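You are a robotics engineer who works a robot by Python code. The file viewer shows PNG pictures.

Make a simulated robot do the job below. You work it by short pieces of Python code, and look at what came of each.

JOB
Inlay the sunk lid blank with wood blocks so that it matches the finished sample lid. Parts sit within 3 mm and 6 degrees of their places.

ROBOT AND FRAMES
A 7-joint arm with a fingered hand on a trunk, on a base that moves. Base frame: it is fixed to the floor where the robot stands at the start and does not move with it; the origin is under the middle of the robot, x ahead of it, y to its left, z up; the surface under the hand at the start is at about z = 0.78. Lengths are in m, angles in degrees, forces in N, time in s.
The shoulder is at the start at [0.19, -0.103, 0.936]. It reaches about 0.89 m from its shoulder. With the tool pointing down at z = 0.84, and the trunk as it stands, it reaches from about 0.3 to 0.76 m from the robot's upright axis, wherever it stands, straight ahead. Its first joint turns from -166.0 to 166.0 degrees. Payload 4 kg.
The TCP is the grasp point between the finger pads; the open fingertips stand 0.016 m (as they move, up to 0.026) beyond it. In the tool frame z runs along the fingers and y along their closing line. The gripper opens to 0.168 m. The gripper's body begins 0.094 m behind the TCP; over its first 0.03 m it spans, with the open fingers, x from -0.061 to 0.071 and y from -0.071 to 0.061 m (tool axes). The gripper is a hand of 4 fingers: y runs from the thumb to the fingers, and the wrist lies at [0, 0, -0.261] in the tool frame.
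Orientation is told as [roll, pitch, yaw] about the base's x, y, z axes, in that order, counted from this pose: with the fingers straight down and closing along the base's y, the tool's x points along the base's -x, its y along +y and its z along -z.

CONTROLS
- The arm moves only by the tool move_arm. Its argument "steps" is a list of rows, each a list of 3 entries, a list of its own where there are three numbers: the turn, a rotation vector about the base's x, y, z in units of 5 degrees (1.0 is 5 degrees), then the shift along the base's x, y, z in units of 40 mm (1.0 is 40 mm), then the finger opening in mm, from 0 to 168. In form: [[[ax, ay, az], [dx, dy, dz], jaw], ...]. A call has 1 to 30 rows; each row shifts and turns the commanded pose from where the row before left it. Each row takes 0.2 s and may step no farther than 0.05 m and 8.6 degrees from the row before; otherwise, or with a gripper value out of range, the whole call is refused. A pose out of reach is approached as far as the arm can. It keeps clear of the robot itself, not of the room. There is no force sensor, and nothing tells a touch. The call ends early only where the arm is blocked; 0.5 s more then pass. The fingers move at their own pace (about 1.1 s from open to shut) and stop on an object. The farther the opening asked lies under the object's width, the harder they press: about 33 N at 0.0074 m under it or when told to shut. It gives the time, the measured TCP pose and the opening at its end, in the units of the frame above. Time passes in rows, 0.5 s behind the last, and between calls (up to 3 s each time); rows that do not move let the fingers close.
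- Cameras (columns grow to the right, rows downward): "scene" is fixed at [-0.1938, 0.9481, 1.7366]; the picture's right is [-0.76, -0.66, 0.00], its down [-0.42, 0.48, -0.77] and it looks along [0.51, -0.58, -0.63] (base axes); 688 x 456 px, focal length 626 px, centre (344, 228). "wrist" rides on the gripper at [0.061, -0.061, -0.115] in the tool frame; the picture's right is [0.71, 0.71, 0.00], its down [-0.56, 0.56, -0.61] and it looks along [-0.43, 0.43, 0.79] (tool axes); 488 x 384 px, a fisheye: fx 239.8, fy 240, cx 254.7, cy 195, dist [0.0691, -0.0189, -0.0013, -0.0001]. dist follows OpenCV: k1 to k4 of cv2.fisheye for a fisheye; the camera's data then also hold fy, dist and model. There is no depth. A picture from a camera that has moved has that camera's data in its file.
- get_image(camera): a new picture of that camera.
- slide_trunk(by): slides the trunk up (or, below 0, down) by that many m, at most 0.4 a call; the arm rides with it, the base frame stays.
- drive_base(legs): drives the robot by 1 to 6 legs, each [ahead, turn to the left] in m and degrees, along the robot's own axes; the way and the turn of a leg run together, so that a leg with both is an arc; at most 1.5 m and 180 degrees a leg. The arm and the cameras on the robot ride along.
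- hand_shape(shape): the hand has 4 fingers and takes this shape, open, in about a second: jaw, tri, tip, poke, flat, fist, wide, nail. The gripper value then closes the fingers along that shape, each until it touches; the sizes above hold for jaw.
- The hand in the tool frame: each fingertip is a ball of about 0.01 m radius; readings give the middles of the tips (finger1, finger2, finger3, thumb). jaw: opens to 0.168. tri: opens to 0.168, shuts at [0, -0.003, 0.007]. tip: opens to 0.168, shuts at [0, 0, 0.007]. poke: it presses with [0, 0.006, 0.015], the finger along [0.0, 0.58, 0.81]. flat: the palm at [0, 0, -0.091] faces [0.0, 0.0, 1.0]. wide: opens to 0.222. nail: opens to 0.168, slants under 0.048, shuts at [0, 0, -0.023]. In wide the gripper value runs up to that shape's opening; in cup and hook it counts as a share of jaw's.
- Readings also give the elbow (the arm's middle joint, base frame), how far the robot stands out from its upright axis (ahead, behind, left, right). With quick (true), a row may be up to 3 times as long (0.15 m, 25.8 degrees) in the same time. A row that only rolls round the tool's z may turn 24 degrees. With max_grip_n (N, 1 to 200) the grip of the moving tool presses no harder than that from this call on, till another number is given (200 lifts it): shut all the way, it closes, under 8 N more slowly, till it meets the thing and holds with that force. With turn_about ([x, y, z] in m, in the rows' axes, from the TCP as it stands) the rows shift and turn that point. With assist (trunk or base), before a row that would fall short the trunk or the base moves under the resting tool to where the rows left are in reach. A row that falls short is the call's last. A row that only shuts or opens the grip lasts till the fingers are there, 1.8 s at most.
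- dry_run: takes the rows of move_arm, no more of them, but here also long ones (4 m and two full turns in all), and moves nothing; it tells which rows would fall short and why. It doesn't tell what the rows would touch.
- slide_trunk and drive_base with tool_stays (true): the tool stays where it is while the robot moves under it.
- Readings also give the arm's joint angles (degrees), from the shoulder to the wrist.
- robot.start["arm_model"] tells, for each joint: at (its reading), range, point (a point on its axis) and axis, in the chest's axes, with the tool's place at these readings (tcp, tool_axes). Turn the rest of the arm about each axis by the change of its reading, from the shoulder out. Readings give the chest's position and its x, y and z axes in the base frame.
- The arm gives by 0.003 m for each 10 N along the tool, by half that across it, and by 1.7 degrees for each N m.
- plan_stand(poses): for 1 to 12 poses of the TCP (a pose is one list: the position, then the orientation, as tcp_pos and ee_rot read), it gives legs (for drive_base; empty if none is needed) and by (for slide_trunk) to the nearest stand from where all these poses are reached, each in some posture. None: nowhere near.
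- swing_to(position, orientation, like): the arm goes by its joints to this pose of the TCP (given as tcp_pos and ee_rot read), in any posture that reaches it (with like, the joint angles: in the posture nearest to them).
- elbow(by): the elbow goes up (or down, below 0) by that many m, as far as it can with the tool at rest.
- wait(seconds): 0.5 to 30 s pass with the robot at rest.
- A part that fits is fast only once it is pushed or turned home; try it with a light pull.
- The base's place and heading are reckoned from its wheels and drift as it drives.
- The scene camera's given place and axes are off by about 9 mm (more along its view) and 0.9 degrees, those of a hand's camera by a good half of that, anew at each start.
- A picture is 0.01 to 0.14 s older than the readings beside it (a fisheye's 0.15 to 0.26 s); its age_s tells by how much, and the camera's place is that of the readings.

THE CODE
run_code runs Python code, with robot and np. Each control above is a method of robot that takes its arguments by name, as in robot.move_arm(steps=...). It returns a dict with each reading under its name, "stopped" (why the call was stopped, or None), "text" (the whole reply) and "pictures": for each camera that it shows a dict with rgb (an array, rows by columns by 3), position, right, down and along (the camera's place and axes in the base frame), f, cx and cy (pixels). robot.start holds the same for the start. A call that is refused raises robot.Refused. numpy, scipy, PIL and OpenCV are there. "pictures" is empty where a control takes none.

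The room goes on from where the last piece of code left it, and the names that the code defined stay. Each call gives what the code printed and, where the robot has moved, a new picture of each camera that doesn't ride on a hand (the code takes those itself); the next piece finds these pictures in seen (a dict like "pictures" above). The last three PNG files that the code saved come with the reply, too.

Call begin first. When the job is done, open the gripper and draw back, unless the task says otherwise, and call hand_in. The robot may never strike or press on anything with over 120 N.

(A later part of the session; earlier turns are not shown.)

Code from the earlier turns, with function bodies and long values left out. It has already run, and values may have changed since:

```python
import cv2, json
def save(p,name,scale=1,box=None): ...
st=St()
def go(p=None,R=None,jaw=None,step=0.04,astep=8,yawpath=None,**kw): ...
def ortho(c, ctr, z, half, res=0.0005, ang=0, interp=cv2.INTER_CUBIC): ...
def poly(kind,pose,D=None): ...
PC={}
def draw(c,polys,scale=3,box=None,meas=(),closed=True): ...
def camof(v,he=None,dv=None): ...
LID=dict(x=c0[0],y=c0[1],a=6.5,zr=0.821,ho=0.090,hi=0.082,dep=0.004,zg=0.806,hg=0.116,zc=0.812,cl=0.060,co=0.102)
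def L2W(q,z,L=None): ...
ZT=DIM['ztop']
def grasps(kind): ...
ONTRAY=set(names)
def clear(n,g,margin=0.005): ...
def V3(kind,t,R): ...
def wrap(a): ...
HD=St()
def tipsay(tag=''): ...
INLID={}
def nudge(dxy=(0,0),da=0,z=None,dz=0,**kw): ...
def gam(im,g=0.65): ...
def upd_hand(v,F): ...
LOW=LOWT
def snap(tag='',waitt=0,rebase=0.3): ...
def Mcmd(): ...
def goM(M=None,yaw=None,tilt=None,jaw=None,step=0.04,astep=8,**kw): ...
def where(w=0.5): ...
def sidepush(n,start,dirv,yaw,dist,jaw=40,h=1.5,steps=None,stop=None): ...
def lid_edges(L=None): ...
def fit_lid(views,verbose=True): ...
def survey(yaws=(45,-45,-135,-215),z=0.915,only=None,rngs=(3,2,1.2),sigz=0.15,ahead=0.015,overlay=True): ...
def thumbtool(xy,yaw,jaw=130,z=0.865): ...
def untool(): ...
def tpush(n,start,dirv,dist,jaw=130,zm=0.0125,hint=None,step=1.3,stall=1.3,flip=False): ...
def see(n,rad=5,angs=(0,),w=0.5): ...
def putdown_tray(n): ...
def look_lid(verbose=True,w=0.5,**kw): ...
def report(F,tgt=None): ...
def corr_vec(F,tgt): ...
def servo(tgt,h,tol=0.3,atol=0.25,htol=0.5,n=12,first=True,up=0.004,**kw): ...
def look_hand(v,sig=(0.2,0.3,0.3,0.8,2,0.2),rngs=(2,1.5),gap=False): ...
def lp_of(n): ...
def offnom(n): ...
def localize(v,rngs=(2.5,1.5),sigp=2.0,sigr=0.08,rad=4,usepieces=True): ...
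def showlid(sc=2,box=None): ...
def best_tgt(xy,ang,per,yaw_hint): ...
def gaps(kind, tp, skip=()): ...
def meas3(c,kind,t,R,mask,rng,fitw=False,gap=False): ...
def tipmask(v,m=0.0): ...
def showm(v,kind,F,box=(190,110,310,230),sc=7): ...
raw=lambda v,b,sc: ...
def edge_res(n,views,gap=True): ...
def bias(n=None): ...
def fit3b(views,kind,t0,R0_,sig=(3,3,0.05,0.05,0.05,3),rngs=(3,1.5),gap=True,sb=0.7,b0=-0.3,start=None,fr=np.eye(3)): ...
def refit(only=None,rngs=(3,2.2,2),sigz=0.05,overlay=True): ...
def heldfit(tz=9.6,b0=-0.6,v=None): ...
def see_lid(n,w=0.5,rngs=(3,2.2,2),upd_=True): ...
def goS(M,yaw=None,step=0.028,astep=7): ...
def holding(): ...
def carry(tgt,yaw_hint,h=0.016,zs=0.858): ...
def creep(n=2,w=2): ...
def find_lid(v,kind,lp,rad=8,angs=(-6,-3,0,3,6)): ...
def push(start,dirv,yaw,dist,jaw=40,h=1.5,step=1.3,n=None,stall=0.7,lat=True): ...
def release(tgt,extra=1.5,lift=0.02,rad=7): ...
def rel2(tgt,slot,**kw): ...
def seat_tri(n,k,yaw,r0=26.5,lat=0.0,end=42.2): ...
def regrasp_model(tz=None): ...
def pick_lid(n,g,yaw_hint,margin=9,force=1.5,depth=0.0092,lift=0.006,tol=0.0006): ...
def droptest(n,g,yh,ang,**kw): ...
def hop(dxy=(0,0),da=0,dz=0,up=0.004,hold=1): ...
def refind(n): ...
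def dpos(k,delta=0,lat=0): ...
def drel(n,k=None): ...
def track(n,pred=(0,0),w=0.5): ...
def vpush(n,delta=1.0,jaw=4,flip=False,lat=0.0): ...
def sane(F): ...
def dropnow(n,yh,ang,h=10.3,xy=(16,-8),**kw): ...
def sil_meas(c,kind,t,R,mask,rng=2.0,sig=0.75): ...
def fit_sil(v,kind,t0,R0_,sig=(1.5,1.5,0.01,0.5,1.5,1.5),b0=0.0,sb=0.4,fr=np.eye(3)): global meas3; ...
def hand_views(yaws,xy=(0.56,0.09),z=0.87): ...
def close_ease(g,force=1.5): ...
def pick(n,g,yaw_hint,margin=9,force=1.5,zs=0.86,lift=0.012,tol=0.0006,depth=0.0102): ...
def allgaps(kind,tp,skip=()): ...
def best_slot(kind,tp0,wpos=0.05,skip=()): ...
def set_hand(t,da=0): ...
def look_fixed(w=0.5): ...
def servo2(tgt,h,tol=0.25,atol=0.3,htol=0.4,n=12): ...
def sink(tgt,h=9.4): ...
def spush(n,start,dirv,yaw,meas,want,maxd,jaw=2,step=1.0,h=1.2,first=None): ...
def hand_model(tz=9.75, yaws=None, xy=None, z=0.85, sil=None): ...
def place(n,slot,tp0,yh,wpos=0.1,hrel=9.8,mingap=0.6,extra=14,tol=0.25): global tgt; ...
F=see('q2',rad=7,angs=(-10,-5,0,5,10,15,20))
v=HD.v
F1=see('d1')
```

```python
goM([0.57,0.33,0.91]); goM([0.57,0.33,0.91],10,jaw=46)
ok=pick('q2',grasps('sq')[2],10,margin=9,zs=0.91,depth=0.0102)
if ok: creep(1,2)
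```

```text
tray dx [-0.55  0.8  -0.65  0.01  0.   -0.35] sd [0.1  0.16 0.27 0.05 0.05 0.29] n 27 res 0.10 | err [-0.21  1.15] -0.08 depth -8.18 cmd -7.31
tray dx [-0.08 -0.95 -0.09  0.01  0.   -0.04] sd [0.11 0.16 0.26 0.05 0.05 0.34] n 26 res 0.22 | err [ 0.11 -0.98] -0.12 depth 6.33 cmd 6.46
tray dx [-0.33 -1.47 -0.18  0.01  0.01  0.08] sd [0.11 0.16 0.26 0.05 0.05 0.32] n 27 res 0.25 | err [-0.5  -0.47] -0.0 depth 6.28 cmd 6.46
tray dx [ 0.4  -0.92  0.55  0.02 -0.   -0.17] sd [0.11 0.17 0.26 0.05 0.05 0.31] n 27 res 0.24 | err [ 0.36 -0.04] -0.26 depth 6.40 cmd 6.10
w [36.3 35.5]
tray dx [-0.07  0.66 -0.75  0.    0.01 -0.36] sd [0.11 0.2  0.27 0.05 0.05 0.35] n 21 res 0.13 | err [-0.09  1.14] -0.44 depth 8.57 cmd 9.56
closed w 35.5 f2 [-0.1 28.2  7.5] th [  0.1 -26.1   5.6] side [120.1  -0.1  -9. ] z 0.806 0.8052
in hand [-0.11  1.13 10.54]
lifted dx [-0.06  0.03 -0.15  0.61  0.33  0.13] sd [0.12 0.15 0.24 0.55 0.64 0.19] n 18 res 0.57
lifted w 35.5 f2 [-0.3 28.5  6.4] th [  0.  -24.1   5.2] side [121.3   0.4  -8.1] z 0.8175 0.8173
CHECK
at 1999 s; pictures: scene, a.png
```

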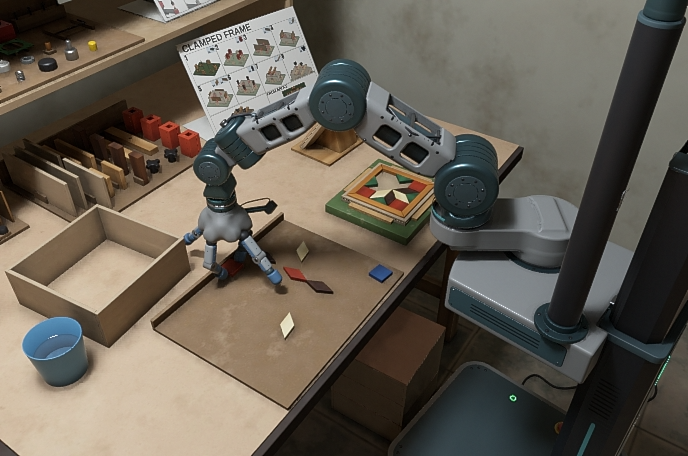

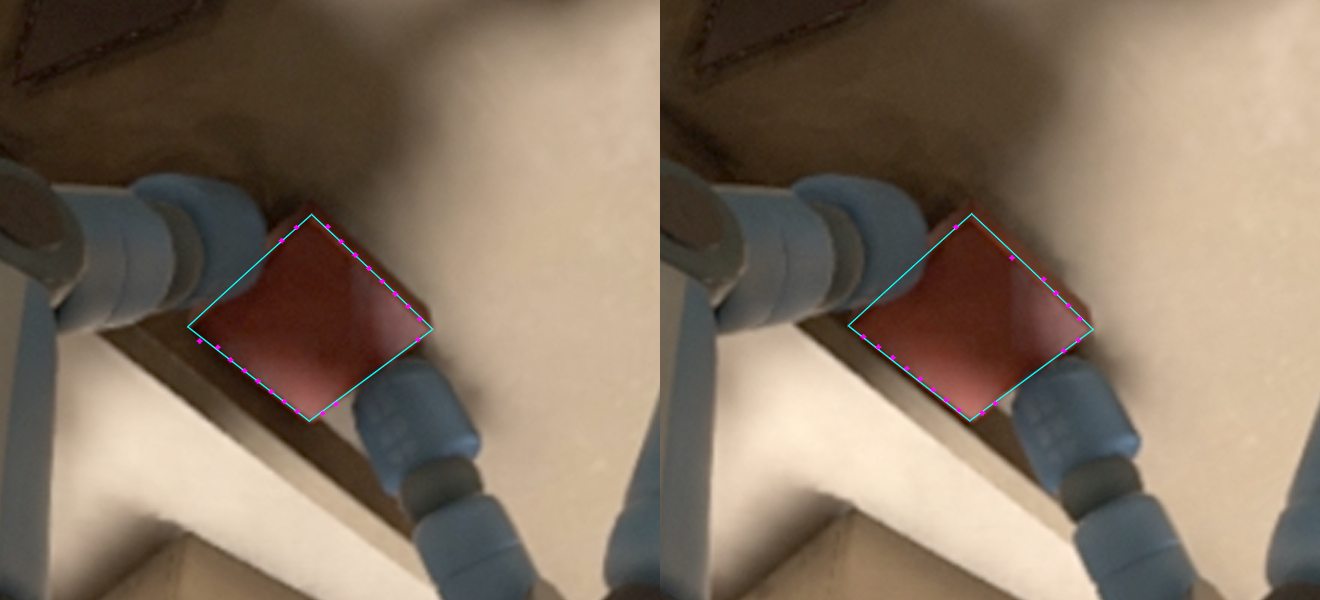

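```python
ONTRAY.discard('q2'); upd_hand(HD.v,HD.F)
goS(Mcmd()+[-0.008,-0.002,0.012],step=0.006); goS(Mcmd()+[-0.06,-0.03,0.012]); print(holding())
if holding(): hand_model(yaws=(6,-30),xy=(0.47,0.19),z=0.845,tz=9.9)
```

```text
True
  6 edge [-0.14  1.19  9.9 ] [0.45 0.49 1.37] b -0.42 res 0.44 n 21 sd [0.08 0.2  0.42]
  6 gap [0.88 0.9  9.9 ] [ 0.1  -1.52  0.15] b -0.28 res 0.26 n 17 sd [0.16 0.23 0.66]
  -30 edge [0.11 1.19 9.9 ] [0.19 1.24 0.34] b -0.36 res 0.03 n 20 sd [0.05 0.13 0.26]
  -30 gap [0.5  0.49 9.9 ] [ 0.09  2.64 -0.  ] b -0.64 res 0.12 n 19 sd [0.09 0.15 0.43]
hand [0.18 0.96 9.9  0.47]
at 2008 s; pictures: scene, b.png
```

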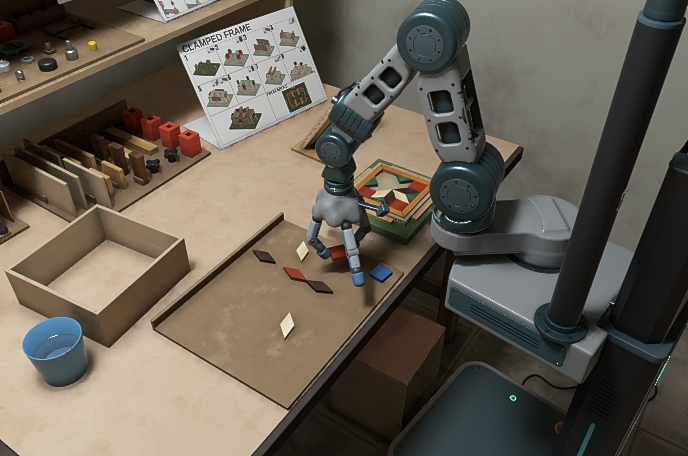

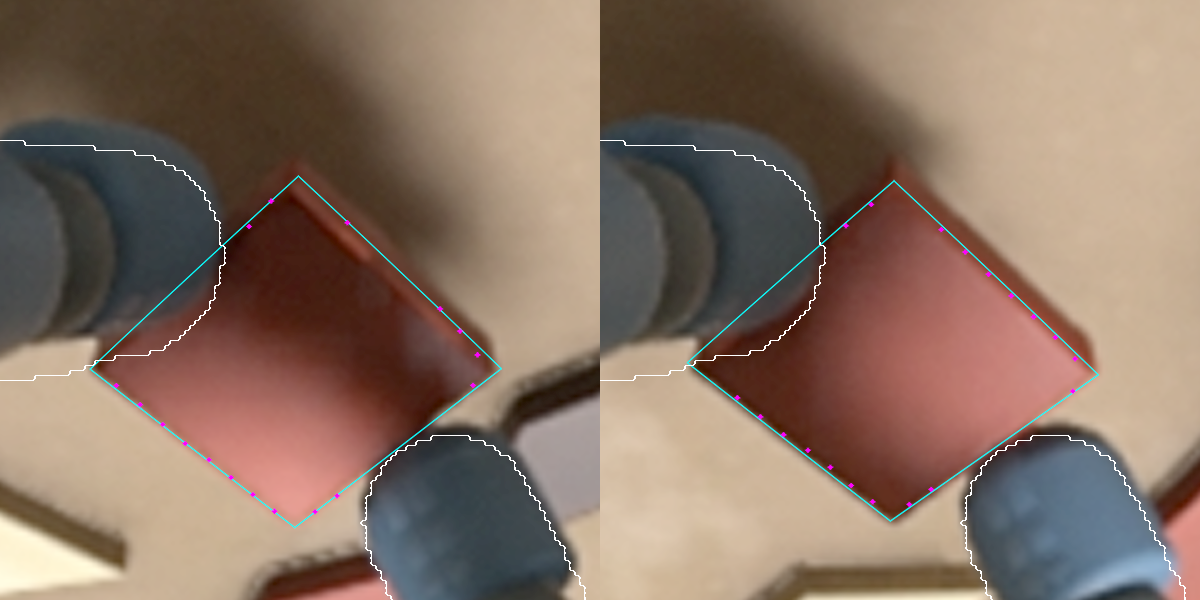

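```python
ok=place('q2','Q3',np.array([42.8,-42.8,0]),6.7,hrel=10.0,tol=0.35,extra=14); print(ok)
```

```text
slot [ 42.9  -42.71 -89.99] moved [0.1  0.09 0.01] {'tD': 1.3, 'tC': 1.29}
yaw 6.7 [-0.8, 23.1, 23.6, 121.9, 0.2, 34.4, -118.8] 0.0355
  err [ 1.51 -0.36 -0.18] nail 15.9 bot 15.5 tilt [ 0.3 -0.1] | loc n26 r0.27 [ 1.5  0.2 -0.1] | fit [ 0.4  0.8 -0.  -0.1  0.1 -0.2] n20 r0.22 w 35.5
  err [-0.38  0.02  0.24] nail 10.5 bot 10.1 tilt [ 0.3 -0.2] | loc n26 r0.38 [ 1.6  0.1 -0.6] | fit [ 0.4  0.9  0.  -0.2  1.  -0.5] n20 r0.16 w 35.5
  err [-0.29  0.03  0.22] nail 11.3 bot 10.9 tilt [ 0.2 -0. ] | loc n26 r0.34 [ 1.1  0.1 -0.3] | fit [ 0.4  0.8  0.  -0.3  0.7 -0.5] n20 r0.10 w 35.5
  err [-0.17  0.29  0.28] nail 10.5 bot 10.1 tilt [ 0.3 -0.1] | loc n26 r0.36 [ 1.3  0.2 -0.4] | fit [ 0.4  0.8  0.  -0.2  1.  -0.6] n20 r0.11 w 35.5
  err [-0.15  0.28  0.29] nail 10.5 bot 10.1 tilt [ 0.3 -0.1] | loc n26 r0.36 [1.3 0.2 0. ] | fit [ 0.4  0.8  0.  -0.2  1.  -0.6] n20 r0.11 w 35.5
  err [-0.15  0.23  0.27] nail 9.8 bot 9.4 tilt [ 0.4 -0.1] | loc n26 r0.38 [ 1.3  0.2 -0.1] | fit [ 0.3  0.3 -0.   0.1 -0.2  0.1] n20 r0.11 w 35.6
{'tD': 1.25, 'tC': 1.34}
w 35.6 -> 49.0
dropped [ 43.6  -43.07 -88.68] b -0.66 res 0.15 n 32 [ 1.  -0.3 -0.3]
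placed [ 43.72 -43.27 -88.48] b -0.62 res 0.07 n 32
land-held [ 0.9772 -0.7976  1.2339]
True
at 2026 s; pictures: scene, a.png
```

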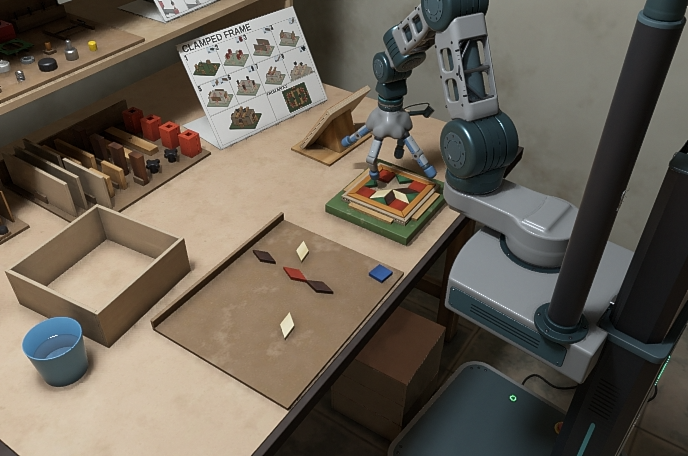

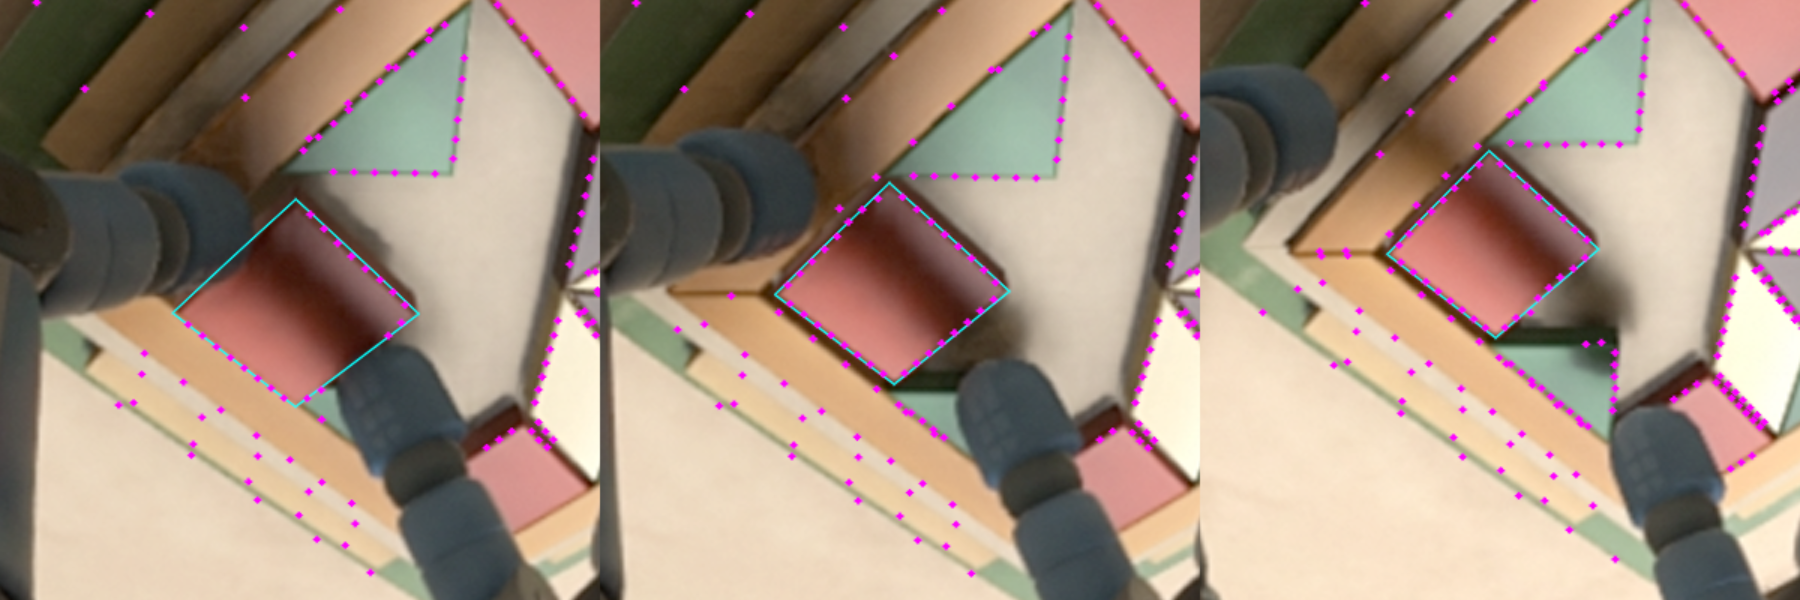

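```python
goM(Mcmd(),jaw=6); push((20.5,-20.7),(1,-1),-38.3,13.6,jaw=6,h=0.6,stall=1.2,n='q2')
INLID['q2'][1]=np.r_[L2W(np.array([46.5,-46.4])/1000,0)[0,:2],LID['a']-90]; survey()
```

```text
push (cmd,act,lat,h) [(9.7, 8.9, -0.1, 1.0), (11.0, 10.2, -0.2, 0.8), (12.3, 11.7, 0.5, 0.8), (13.6, 12.3, 0.3, 0.9)]
lid offset [-0.47  0.49  0.02] sd [0.06 0.06 0.04] n 239
s4 [  0.52 -73.05   0.07] b -0.12 sd [0.15 0.04 0.06] n 112 res 0.16 off [ 0.52 -0.18  0.07  0.55]
s1 [  -0.62   73.37 -179.94] b -0.18 sd [0.13 0.04 0.05] n 110 res 0.14 off [-0.62  0.5   0.06  0.79]
s2 [73.23  0.45 90.02] b -0.22 sd [0.04 0.14 0.06] n 112 res 0.21 off [0.36 0.45 0.02 0.57]
s3 [-73.08   0.08 -89.93] b -0.23 sd [0.04 0.13 0.06] n 112 res 0.16 off [-0.21  0.08  0.07  0.23]
q1 [46.36 46.67  0.04] b -0.65 sd [0.05 0.04 0.19] n 128 res 0.15 off [0.49 0.8  0.04 0.94]
q3 [-46.57  46.81 -90.05] b -0.73 sd [0.04 0.05 0.19] n 128 res 0.15 off [-0.7   0.94 -0.05  1.18]
q4 [-46.42 -46.09   0.44] b -0.47 sd [0.05 0.05 0.21] n 128 res 0.20 off [-0.55 -0.22  0.44  0.59]
tD [56.45  2.18 89.94] b -0.53 sd [0.05 0.09 0.23] n 95 res 0.18 off [ 0.54  2.18 -0.06  2.25]
tA [-56.36  -0.3  -89.82] b -0.69 sd [0.04 0.06 0.21] n 96 res 0.17 off [-0.45 -0.3   0.18  0.54]
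tB [  -0.04   56.62 -179.98] b -0.70 sd [0.06 0.04 0.2 ] n 96 res 0.08 off [-0.04  0.7   0.02  0.7 ]
c2 [-33.84  14.35 -23.48] b -0.23 sd [0.08 0.04 0.12] n 112 res 0.09 off [-1.4   0.91 -0.98  1.67]
tC [  0.38 -55.66   0.5 ] b -0.39 sd [0.1  0.05 0.26] n 95 res 0.20 off [0.38 0.26 0.5  0.45]
d4 [-14.88  33.18 111.11] b -0.93 sd [0.05 0.08 0.13] n 112 res 0.10 off [-1.44  0.74 -1.39  1.62]
c3 [12.17 32.34 66.76] b -0.16 sd [0.04 0.07 0.12] n 112 res 0.12 off [-1.27 -0.1  -0.74  1.27]
d2 [ -32.82  -12.76 -157.1 ] b -0.86 sd [0.08 0.06 0.15] n 111 res 0.17 off [-0.39  0.67  0.4   0.78]
q2 [ 46.78 -46.46 -90.24] b -0.50 sd [0.05 0.05 0.21] n 128 res 0.23 off [ 0.91 -0.59 -0.24  1.08]
at 2054 s; pictures: scene, s.png
```

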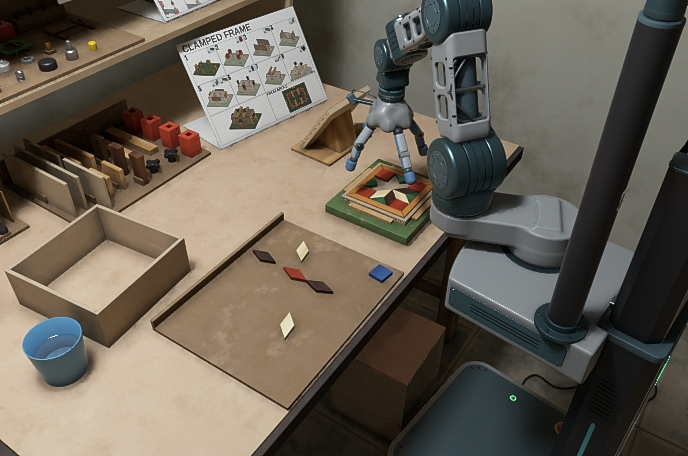

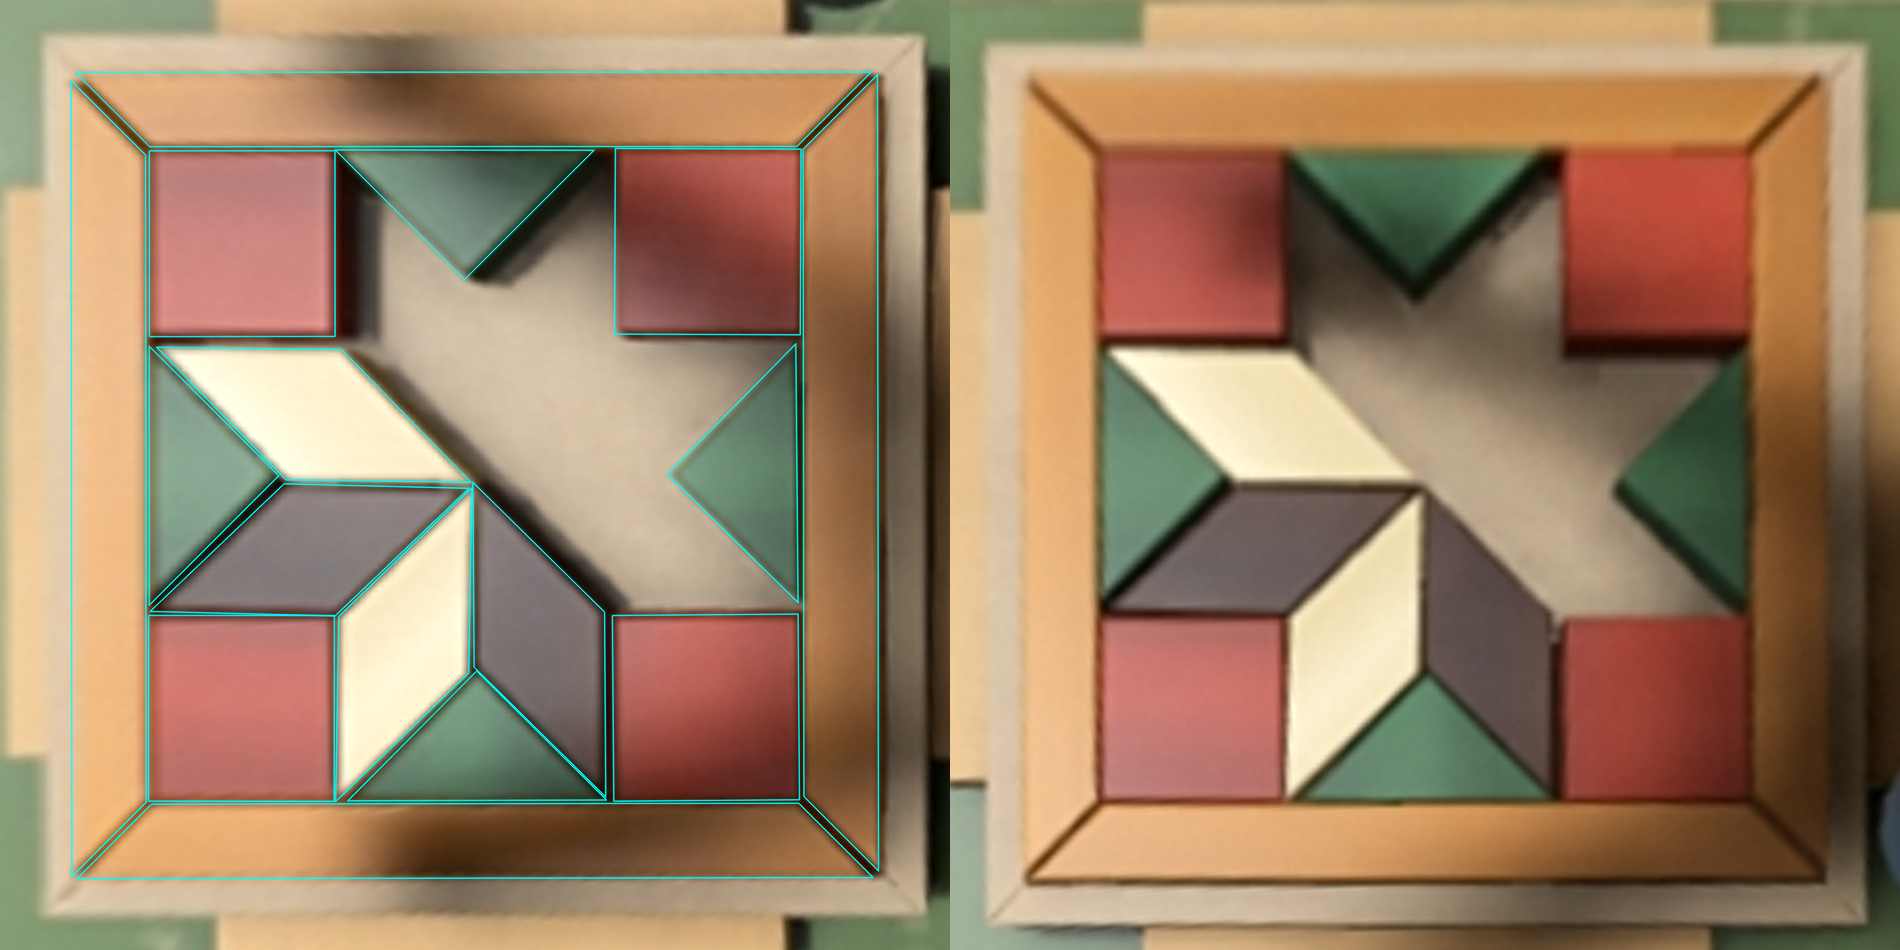

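```python
seat_tri('tD',1,-173.3,r0=32,lat=-0.5,end=41.8)
seat_tri('tC',0,-83.3,r0=33,lat=0.1,end=42.4)
survey()
```

```text
push (cmd,act,lat,h) [(5.9, 5.3, -0.0, 0.3), (7.2, 6.4, -0.0, 0.4), (8.5, 7.6, -0.3, 0.9), (9.8, 8.2, -0.1, 1.1)]
push (cmd,act,lat,h) [(5.5, 5.0, 0.3, 0.9), (6.8, 6.3, 0.1, 0.9), (8.1, 7.3, -0.1, 0.9), (9.4, 8.3, -0.2, 1.9)]
lid offset [ 0.38  0.22 -0.04] sd [0.06 0.06 0.04] n 267
s4 [  0.37 -73.04   0.12] b -0.13 sd [0.15 0.04 0.06] n 112 res 0.20 off [ 0.37 -0.17  0.12  0.4 ]
s1 [ -0.63  73.34 179.99] b -0.15 sd [0.13 0.04 0.05] n 110 res 0.15 off [-0.63  0.47 -0.01  0.79]
s2 [73.33  0.23 90.02] b -0.20 sd [0.04 0.14 0.06] n 111 res 0.20 off [0.46 0.23 0.02 0.51]
s3 [-72.98   0.24 -89.89] b -0.23 sd [0.04 0.13 0.05] n 112 res 0.19 off [-0.11  0.24  0.11  0.26]
q1 [46.39 46.58 -0.09] b -0.65 sd [0.04 0.04 0.19] n 128 res 0.14 off [ 0.52  0.71 -0.09  0.88]
q3 [-46.53  46.77 -89.96] b -0.77 sd [0.04 0.05 0.19] n 128 res 0.20 off [-0.66  0.9   0.04  1.11]
q4 [-46.42 -46.1    0.48] b -0.47 sd [0.05 0.04 0.2 ] n 128 res 0.22 off [-0.55 -0.23  0.48  0.6 ]
tD [56.47 -0.15 90.02] b -0.51 sd [0.05 0.09 0.23] n 94 res 0.23 off [ 0.56 -0.15  0.02  0.58]
tA [-56.34  -0.3  -89.83] b -0.68 sd [0.04 0.06 0.21] n 96 res 0.13 off [-0.42 -0.3   0.17  0.52]
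tB [  0.02  56.59 179.87] b -0.75 sd [0.06 0.04 0.2 ] n 96 res 0.10 off [ 0.02  0.68 -0.13  0.68]
c2 [-33.86  14.35 -23.66] b -0.23 sd [0.07 0.04 0.12] n 112 res 0.09 off [-1.42  0.91 -1.16  1.69]
tC [  0.2  -56.33  -0.01] b -0.54 sd [0.09 0.05 0.25] n 96 res 0.18 off [ 0.2  -0.42 -0.01  0.46]
d4 [-14.83  33.2  111.16] b -0.92 sd [0.05 0.08 0.13] n 112 res 0.12 off [-1.39  0.76 -1.34  1.59]
c3 [12.14 32.24 66.68] b -0.12 sd [0.04 0.08 0.12] n 112 res 0.14 off [-1.3  -0.2  -0.82  1.31]
d2 [ -32.82  -12.73 -157.07] b -0.87 sd [0.08 0.06 0.14] n 112 res 0.20 off [-0.39  0.7   0.43  0.8 ]
q2 [ 46.81 -46.38 -90.29] b -0.48 sd [0.05 0.05 0.21] n 128 res 0.21 off [ 0.94 -0.51 -0.29  1.07]
at 2094 s; pictures: scene, s.png
```

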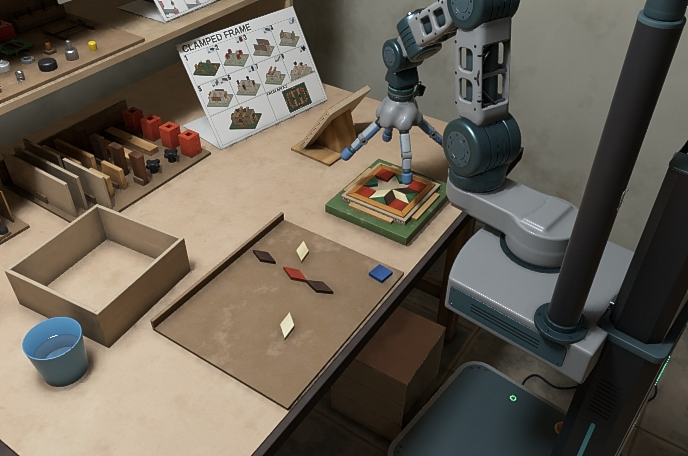

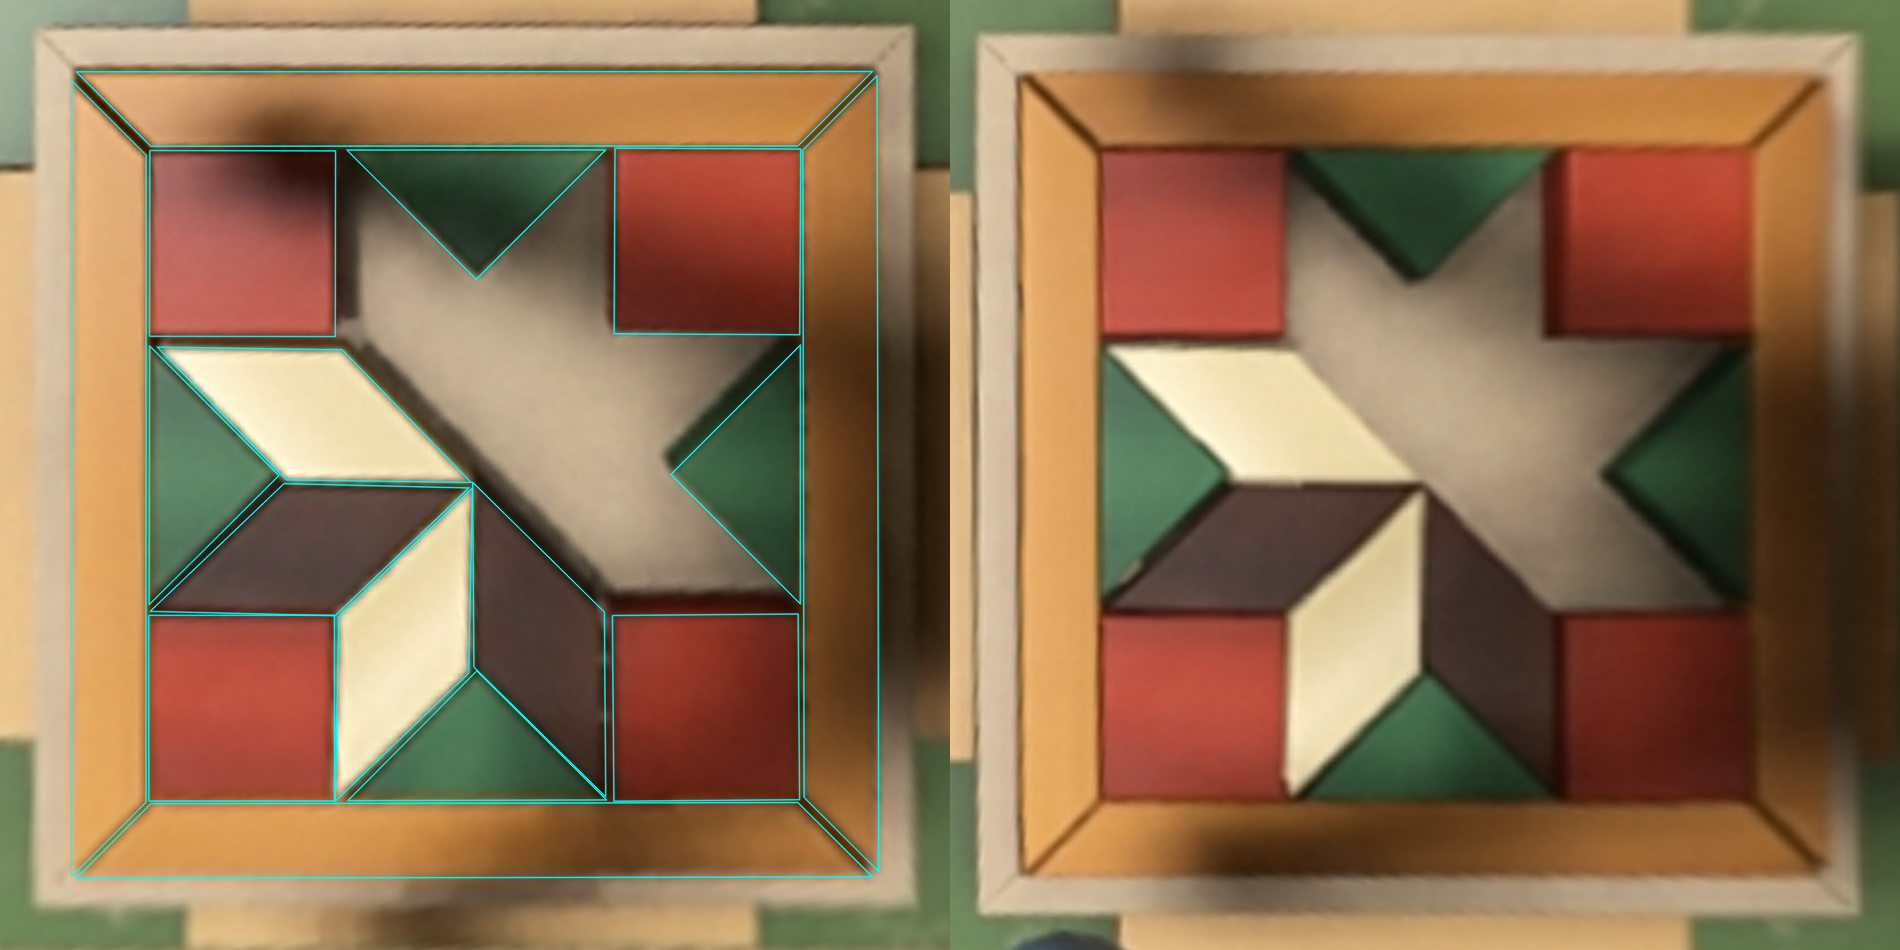

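```python
goM(Mcmd(),jaw=35)
ok=pick('d1',grasps('di')[2],-17,margin=9,zs=0.89,depth=0.0105)
if ok:
    goS(Mcmd()+[-0.01,0,0.03]); hand_model(yaws=(6,-30),xy=(0.47,0.19),z=0.845,tz=10.0)
```

```text
tray dx [ 1.62  1.77 -1.02 -0.01  0.01 -1.53] sd [0.22 0.12 0.36 0.05 0.05 0.15] n 23 res 0.33 | err [1.19 1.54] -1.71 depth -7.74 cmd -6.83
tray dx [-1.73 -0.88  0.28 -0.   -0.    0.95] sd [0.23 0.11 0.33 0.05 0.05 0.15] n 25 res 0.17 | err [-1.92 -1.33] 1.04 depth 6.50 cmd 6.34
tray dx [-0.78 -0.4   0.14 -0.   -0.    0.79] sd [0.25 0.13 0.34 0.05 0.05 0.16] n 25 res 0.14 | err [0.31 0.05] 0.08 depth 6.54 cmd 6.37
w [23.4]
tray dx [-1.31  0.73 -0.52 -0.    0.    0.78] sd [0.35 0.18 0.41 0.05 0.05 0.19] n 20 res 0.13 | err [-0.16  1.17] -0.03 depth 8.88 cmd 9.86
closed w 24.3 f2 [-0.4 22.   6.6] th [ -0.1 -19.    6.1] side [121.3   0.  -10.1] z 0.8064 0.8049
in hand [ 0.52  1.05 10.22]
lifted dx [ 0.19 -0.28 -0.13 -0.1   0.76  0.16] sd [0.14 0.13 0.24 0.75 0.88 0.13] n 18 res 0.10
lifted w 23.6 f2 [-0.4 22.   6.6] th [  0.2 -19.9   7.7] side [121.3   0.  -10.1] z 0.8161 0.8167
OK
  6 edge [ 0.15 -0.05 10.  ] [ 0.    0.21 -1.14] b -0.30 res 0.93 n 8 sd [0.46 0.39 0.61]
  6 sil [-1.52 -0.07  9.99] [-0.01  0.13 -1.71] b -0.57 res 0.21 n 5 sd [0.61 0.38 1.3 ]
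  -30 edge [ 0.14  1.14 10.  ] [-0.02  0.52 -1.03] b -0.42 res 0.77 n 9 sd [0.6  0.46 0.71]
  -30 sil [ 1.07  1.18 10.  ] [ 0.01 -0.04  0.76] b -0.43 res 0.35 n 3 sd [1.15 1.13 1.32]
hand [-0.2   0.29 10.   -0.97]
at 2118 s; pictures: scene, a.png, b.png
```

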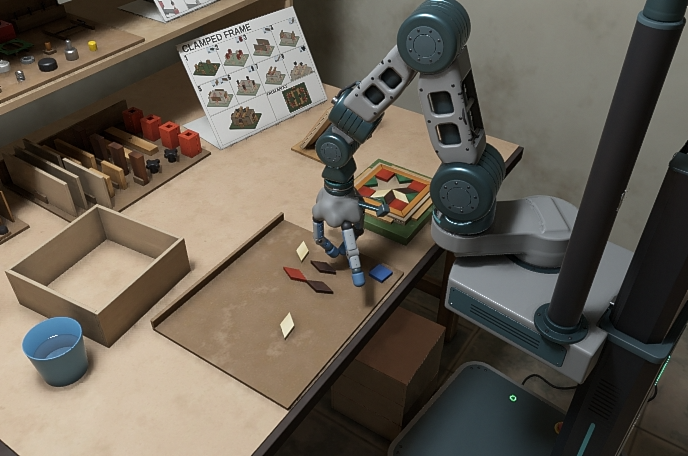

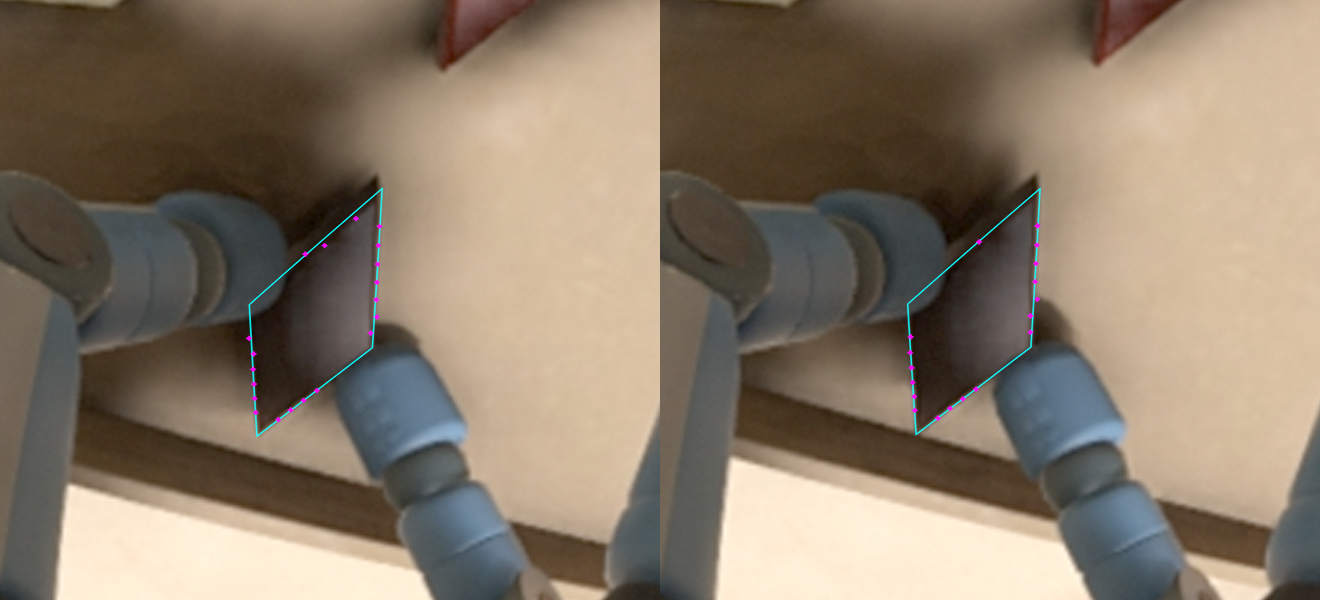

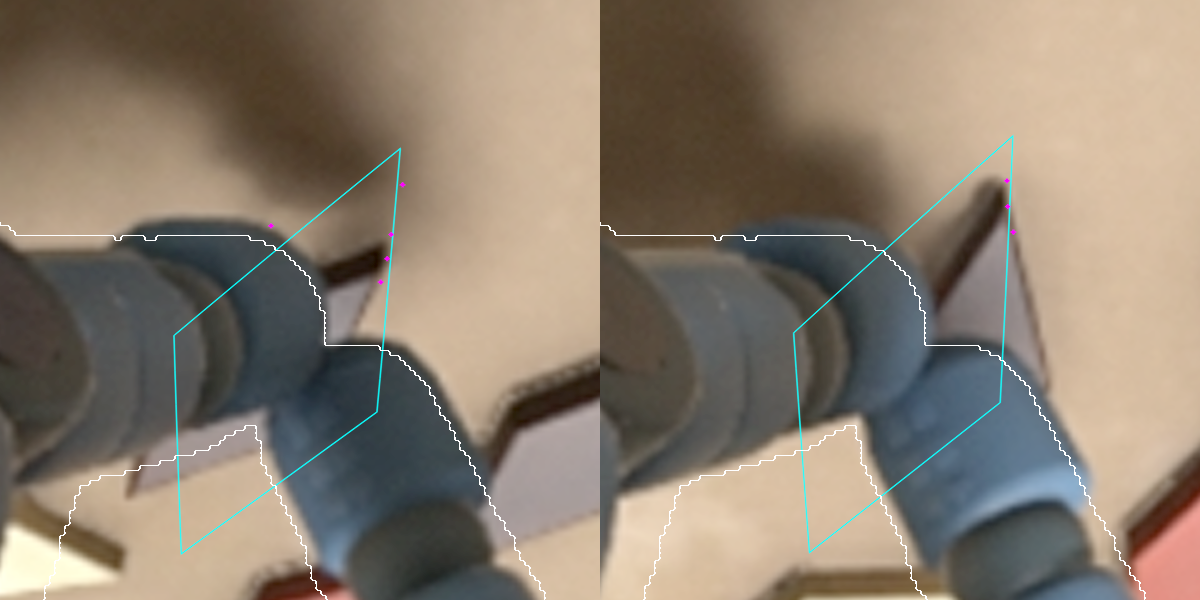

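```python
HD.held=False; ONTRAY.add('d1'); goM([0.50,0.22,0.88],-30,jaw=168); v=snap('x',0.7)
im=ortho(camof(v),(0.50,0.23),ZT,(0.10,0.10),res=0.00025).copy()
for m in ('xr','d3','c1'):
    V=poly(*PC[m]); cv2.polylines(im,[np.round(np.c_[(0.33-V[:,1]),(0.60-V[:,0])]/0.00025).astype(np.int32)],True,(0,255,255),1)
save(im,'a.png')
```

```text
at 2122 s; pictures: scene, a.png
```

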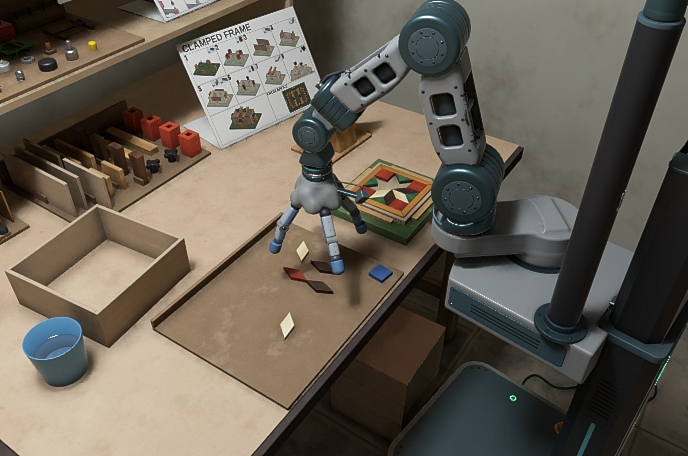

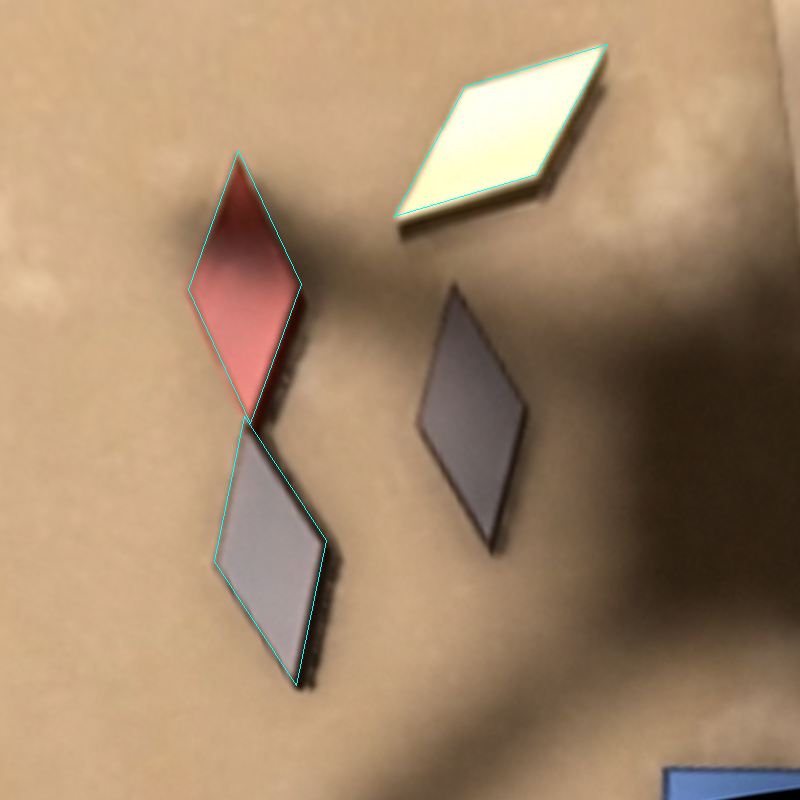

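```python
PC['d1'][1]=np.array([0.496,0.212,-172.1]); F=see('d1',rad=3,angs=(-3,0,3))
for g in grasps('di')[2:]: print(g[1],wrap(PC['d1'][1][2]+g[1]-90),clear('d1',g))
goM(Mcmd(),jaw=35)
ok=pick('d1',grasps('di')[2],-15,margin=8,zs=0.85,depth=0.0112,lift=0.005)
if ok:
    regrasp_model()
    for f in (1.5,2.5,4.0):
        go(jaw=0,max_grip_n=f); print('force',f); creep(2,2.5); tipsay()
        if not holding(): break
```

```text
d1 [ 497.7  212.5 -172.3] dx [ 1.69  0.5   0.14  0.   -0.   -0.18] sd [0.18 0.07 0.29 0.05 0.05 0.24] n 28 res 0.10
247.5 -14.77958956361661 ([(np.float64(10.0), 'xr'), (np.float64(56.6), 'c1')], [[0.378, 0.244], [0.618, 0.181]])
292.5 30.22041043638339 ([(np.float64(7.6), 'd3'), (np.float64(35.7), 'c1')], [[0.391, 0.15], [0.605, 0.275]])
tray dx [ 0.1   1.14 -0.7  -0.    0.   -1.2 ] sd [0.22 0.11 0.36 0.05 0.05 0.16] n 24 res 0.25 | err [0.57 0.64] -1.08 depth -7.78 cmd -7.04
tray dx [-0.59  0.03 -0.98 -0.01  0.    0.04] sd [0.23 0.11 0.33 0.05 0.05 0.15] n 26 res 0.26 | err [-0.87  0.26] -0.15 depth 5.45 cmd 6.46
tray dx [-0.67 -0.04 -1.18 -0.01  0.01  0.15] sd [0.22 0.11 0.32 0.05 0.05 0.14] n 25 res 0.24 | err [-0.63  0.  ] -0.04 depth 5.07 cmd 6.34
tray dx [-0.54  0.14 -1.1  -0.01  0.01  0.07] sd [0.22 0.11 0.32 0.05 0.05 0.14] n 26 res 0.25 | err [0.13 0.49] -0.11 depth 5.09 cmd 6.25
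w [21.7]
tray dx [ 0.43  4.58 -1.79 -0.01  0.01 -0.31] sd [0.23 0.12 0.34 0.05 0.05 0.16] n 20 res 0.23 | err [0.46 3.94] -0.69 depth 8.16 cmd 10.47
closed w 23.6 f2 [-0.3 24.   7. ] th [ -0.1 -18.    5.3] side [118.7  -0.2  -7.7] z 0.806 0.8043
in hand [ 0.61  3.89 10.97]
lifted dx [ 0.19 -0.56 -0.37 -0.52  0.21  0.16] sd [0.12 0.11 0.23 0.75 0.7  0.15] n 19 res 0.18
lifted w 22.7 f2 [-0.3 22.1  6.9] th [  0.  -18.4   6.7] side [119.8  -0.5  -9.4] z 0.8084 0.809
OK
in hand [ 0.34  3.32 11.34] b -0.20 res 0.18 n 20
force 1.5
  creep [-0.01  0.06 -0.15 -2.33 -0.7   0.21] n 19 res 0.18 w 22.7
  creep [-0.01  0.06 -0.15 -2.25 -0.59  0.2 ] n 19 res 0.16 w 22.7
 w 22.7 f2 [-0.3 22.1  6.9] th [  0.  -18.4   6.7] side [119.8  -0.5  -9.4] z 0.8084 0.809
force 2.5
  creep [-0.08  0.14 -0.06 -2.04  0.4   0.31] n 19 res 0.18 w 21.6
  creep [-0.08  0.14 -0.06 -1.94  0.48  0.32] n 19 res 0.18 w 21.6
 w 21.6 f2 [ 0.2 22.4  6.7] th [  0.3 -16.8   7.5] side [118.5  -0.8  -7.8] z 0.8083 0.809
force 4.0
  creep [-0.08  0.14  0.27 -1.92  0.78  0.31] n 19 res 0.19 w 22.4
  creep [-0.08  0.14  0.3  -1.94  0.83  0.31] n 19 res 0.20 w 22.4
 w 22.4 f2 [ 0.2 22.4  6.7] th [  0.2 -17.6   6.4] side [106.    0.8  -1.3] z 0.8084 0.809
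at 2155 s; pictures: scene, a.png
```

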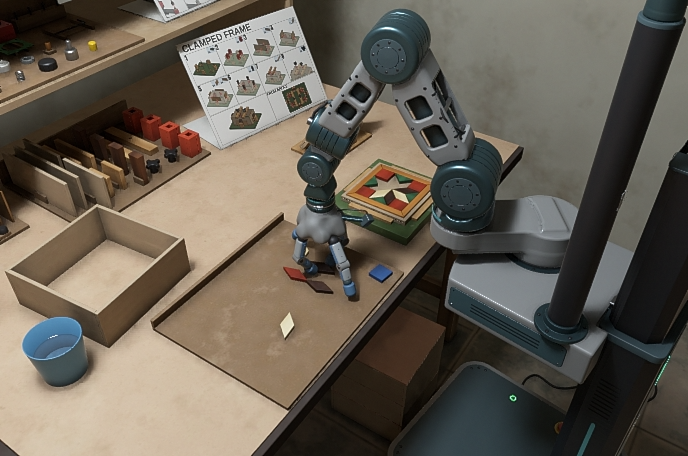

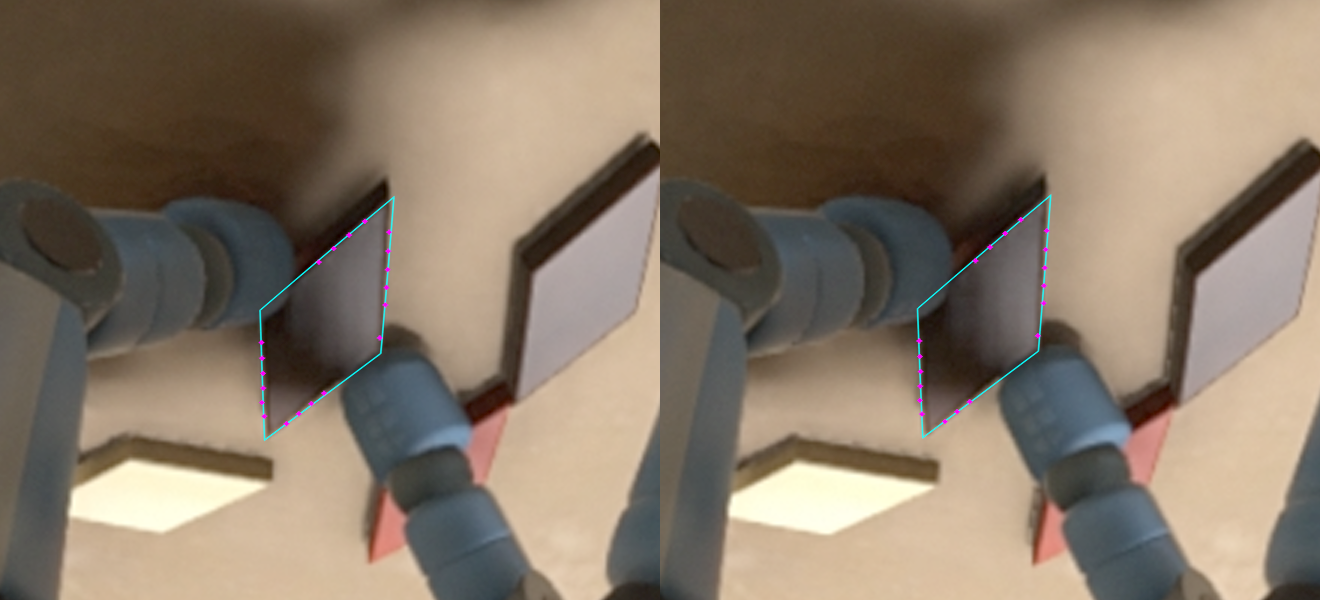

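```python
go(jaw=0,max_grip_n=2.5); goS(Mcmd()+[-0.022,-0.018,0.001],step=0.008); print(holding()); tipsay()
putdown_tray('d1')
ok=pick('d1',grasps('di')[2],-15,margin=8,zs=0.82,depth=0.0104,lift=0.006)
if ok:
    go(jaw=0,max_grip_n=2.5); creep(1,2); tipsay()
```

```text
True
 w 21.3 f2 [ 0.2 22.4  6.7] th [  0.1 -17.6   6.5] side [113.2   0.4  -4.1] z 0.8101 0.81
d1 [ 476.   198.6 -174.4] dx [-0.05  0.   -0.15 -0.    0.   -0.69] sd [0.19 0.09 0.27 0.05 0.05 0.17] n 25 res 0.25
tray dx [-0.25 -0.16 -0.98 -0.01  0.01  0.22] sd [0.23 0.1  0.35 0.05 0.05 0.15] n 25 res 0.24 | err [0.18 0.07] 0.02 depth -6.72 cmd -6.26
tray dx [ 0.08  0.1  -1.17 -0.01  0.01 -0.21] sd [0.23 0.1  0.33 0.05 0.05 0.15] n 24 res 0.23 | err [-0.26  0.41] -0.09 depth 5.82 cmd 6.79
w [21.6]
tray dx [-0.69 -0.47 -1.85 -0.01  0.01 -0.31] sd [0.24 0.1  0.34 0.05 0.05 0.16] n 21 res 0.28 | err [-0.25  0.65] -0.09 depth 7.20 cmd 9.61
closed w 21.9 f2 [ 0.1 19.9  7.2] th [ -0.3 -21.8   7.3] side [118.7  -0.2  -8.7] z 0.807 0.8051
in hand [ 0.44  0.6  11.89]
lifted dx [ 0.07  0.46 -0.04 -0.53  1.29  0.14] sd [0.12 0.11 0.24 0.75 0.72 0.15] n 20 res 0.25
lifted w 21.4 f2 [ 0.1 19.9  7.2] th [  0.3 -20.4   6.7] side [118.7  -0.2  -8.7] z 0.809 0.8105
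OK
  creep [ 0.03  0.04 -0.33 -4.   -0.97  0.24] n 21 res 0.21 w 20.4
 w 20.4 f2 [ 0.2 20.5  7.9] th [  0.3 -20.4   6.7] side [116.5   0.9  -7.4] z 0.809 0.8105
at 2175 s; pictures: scene, a.png
```

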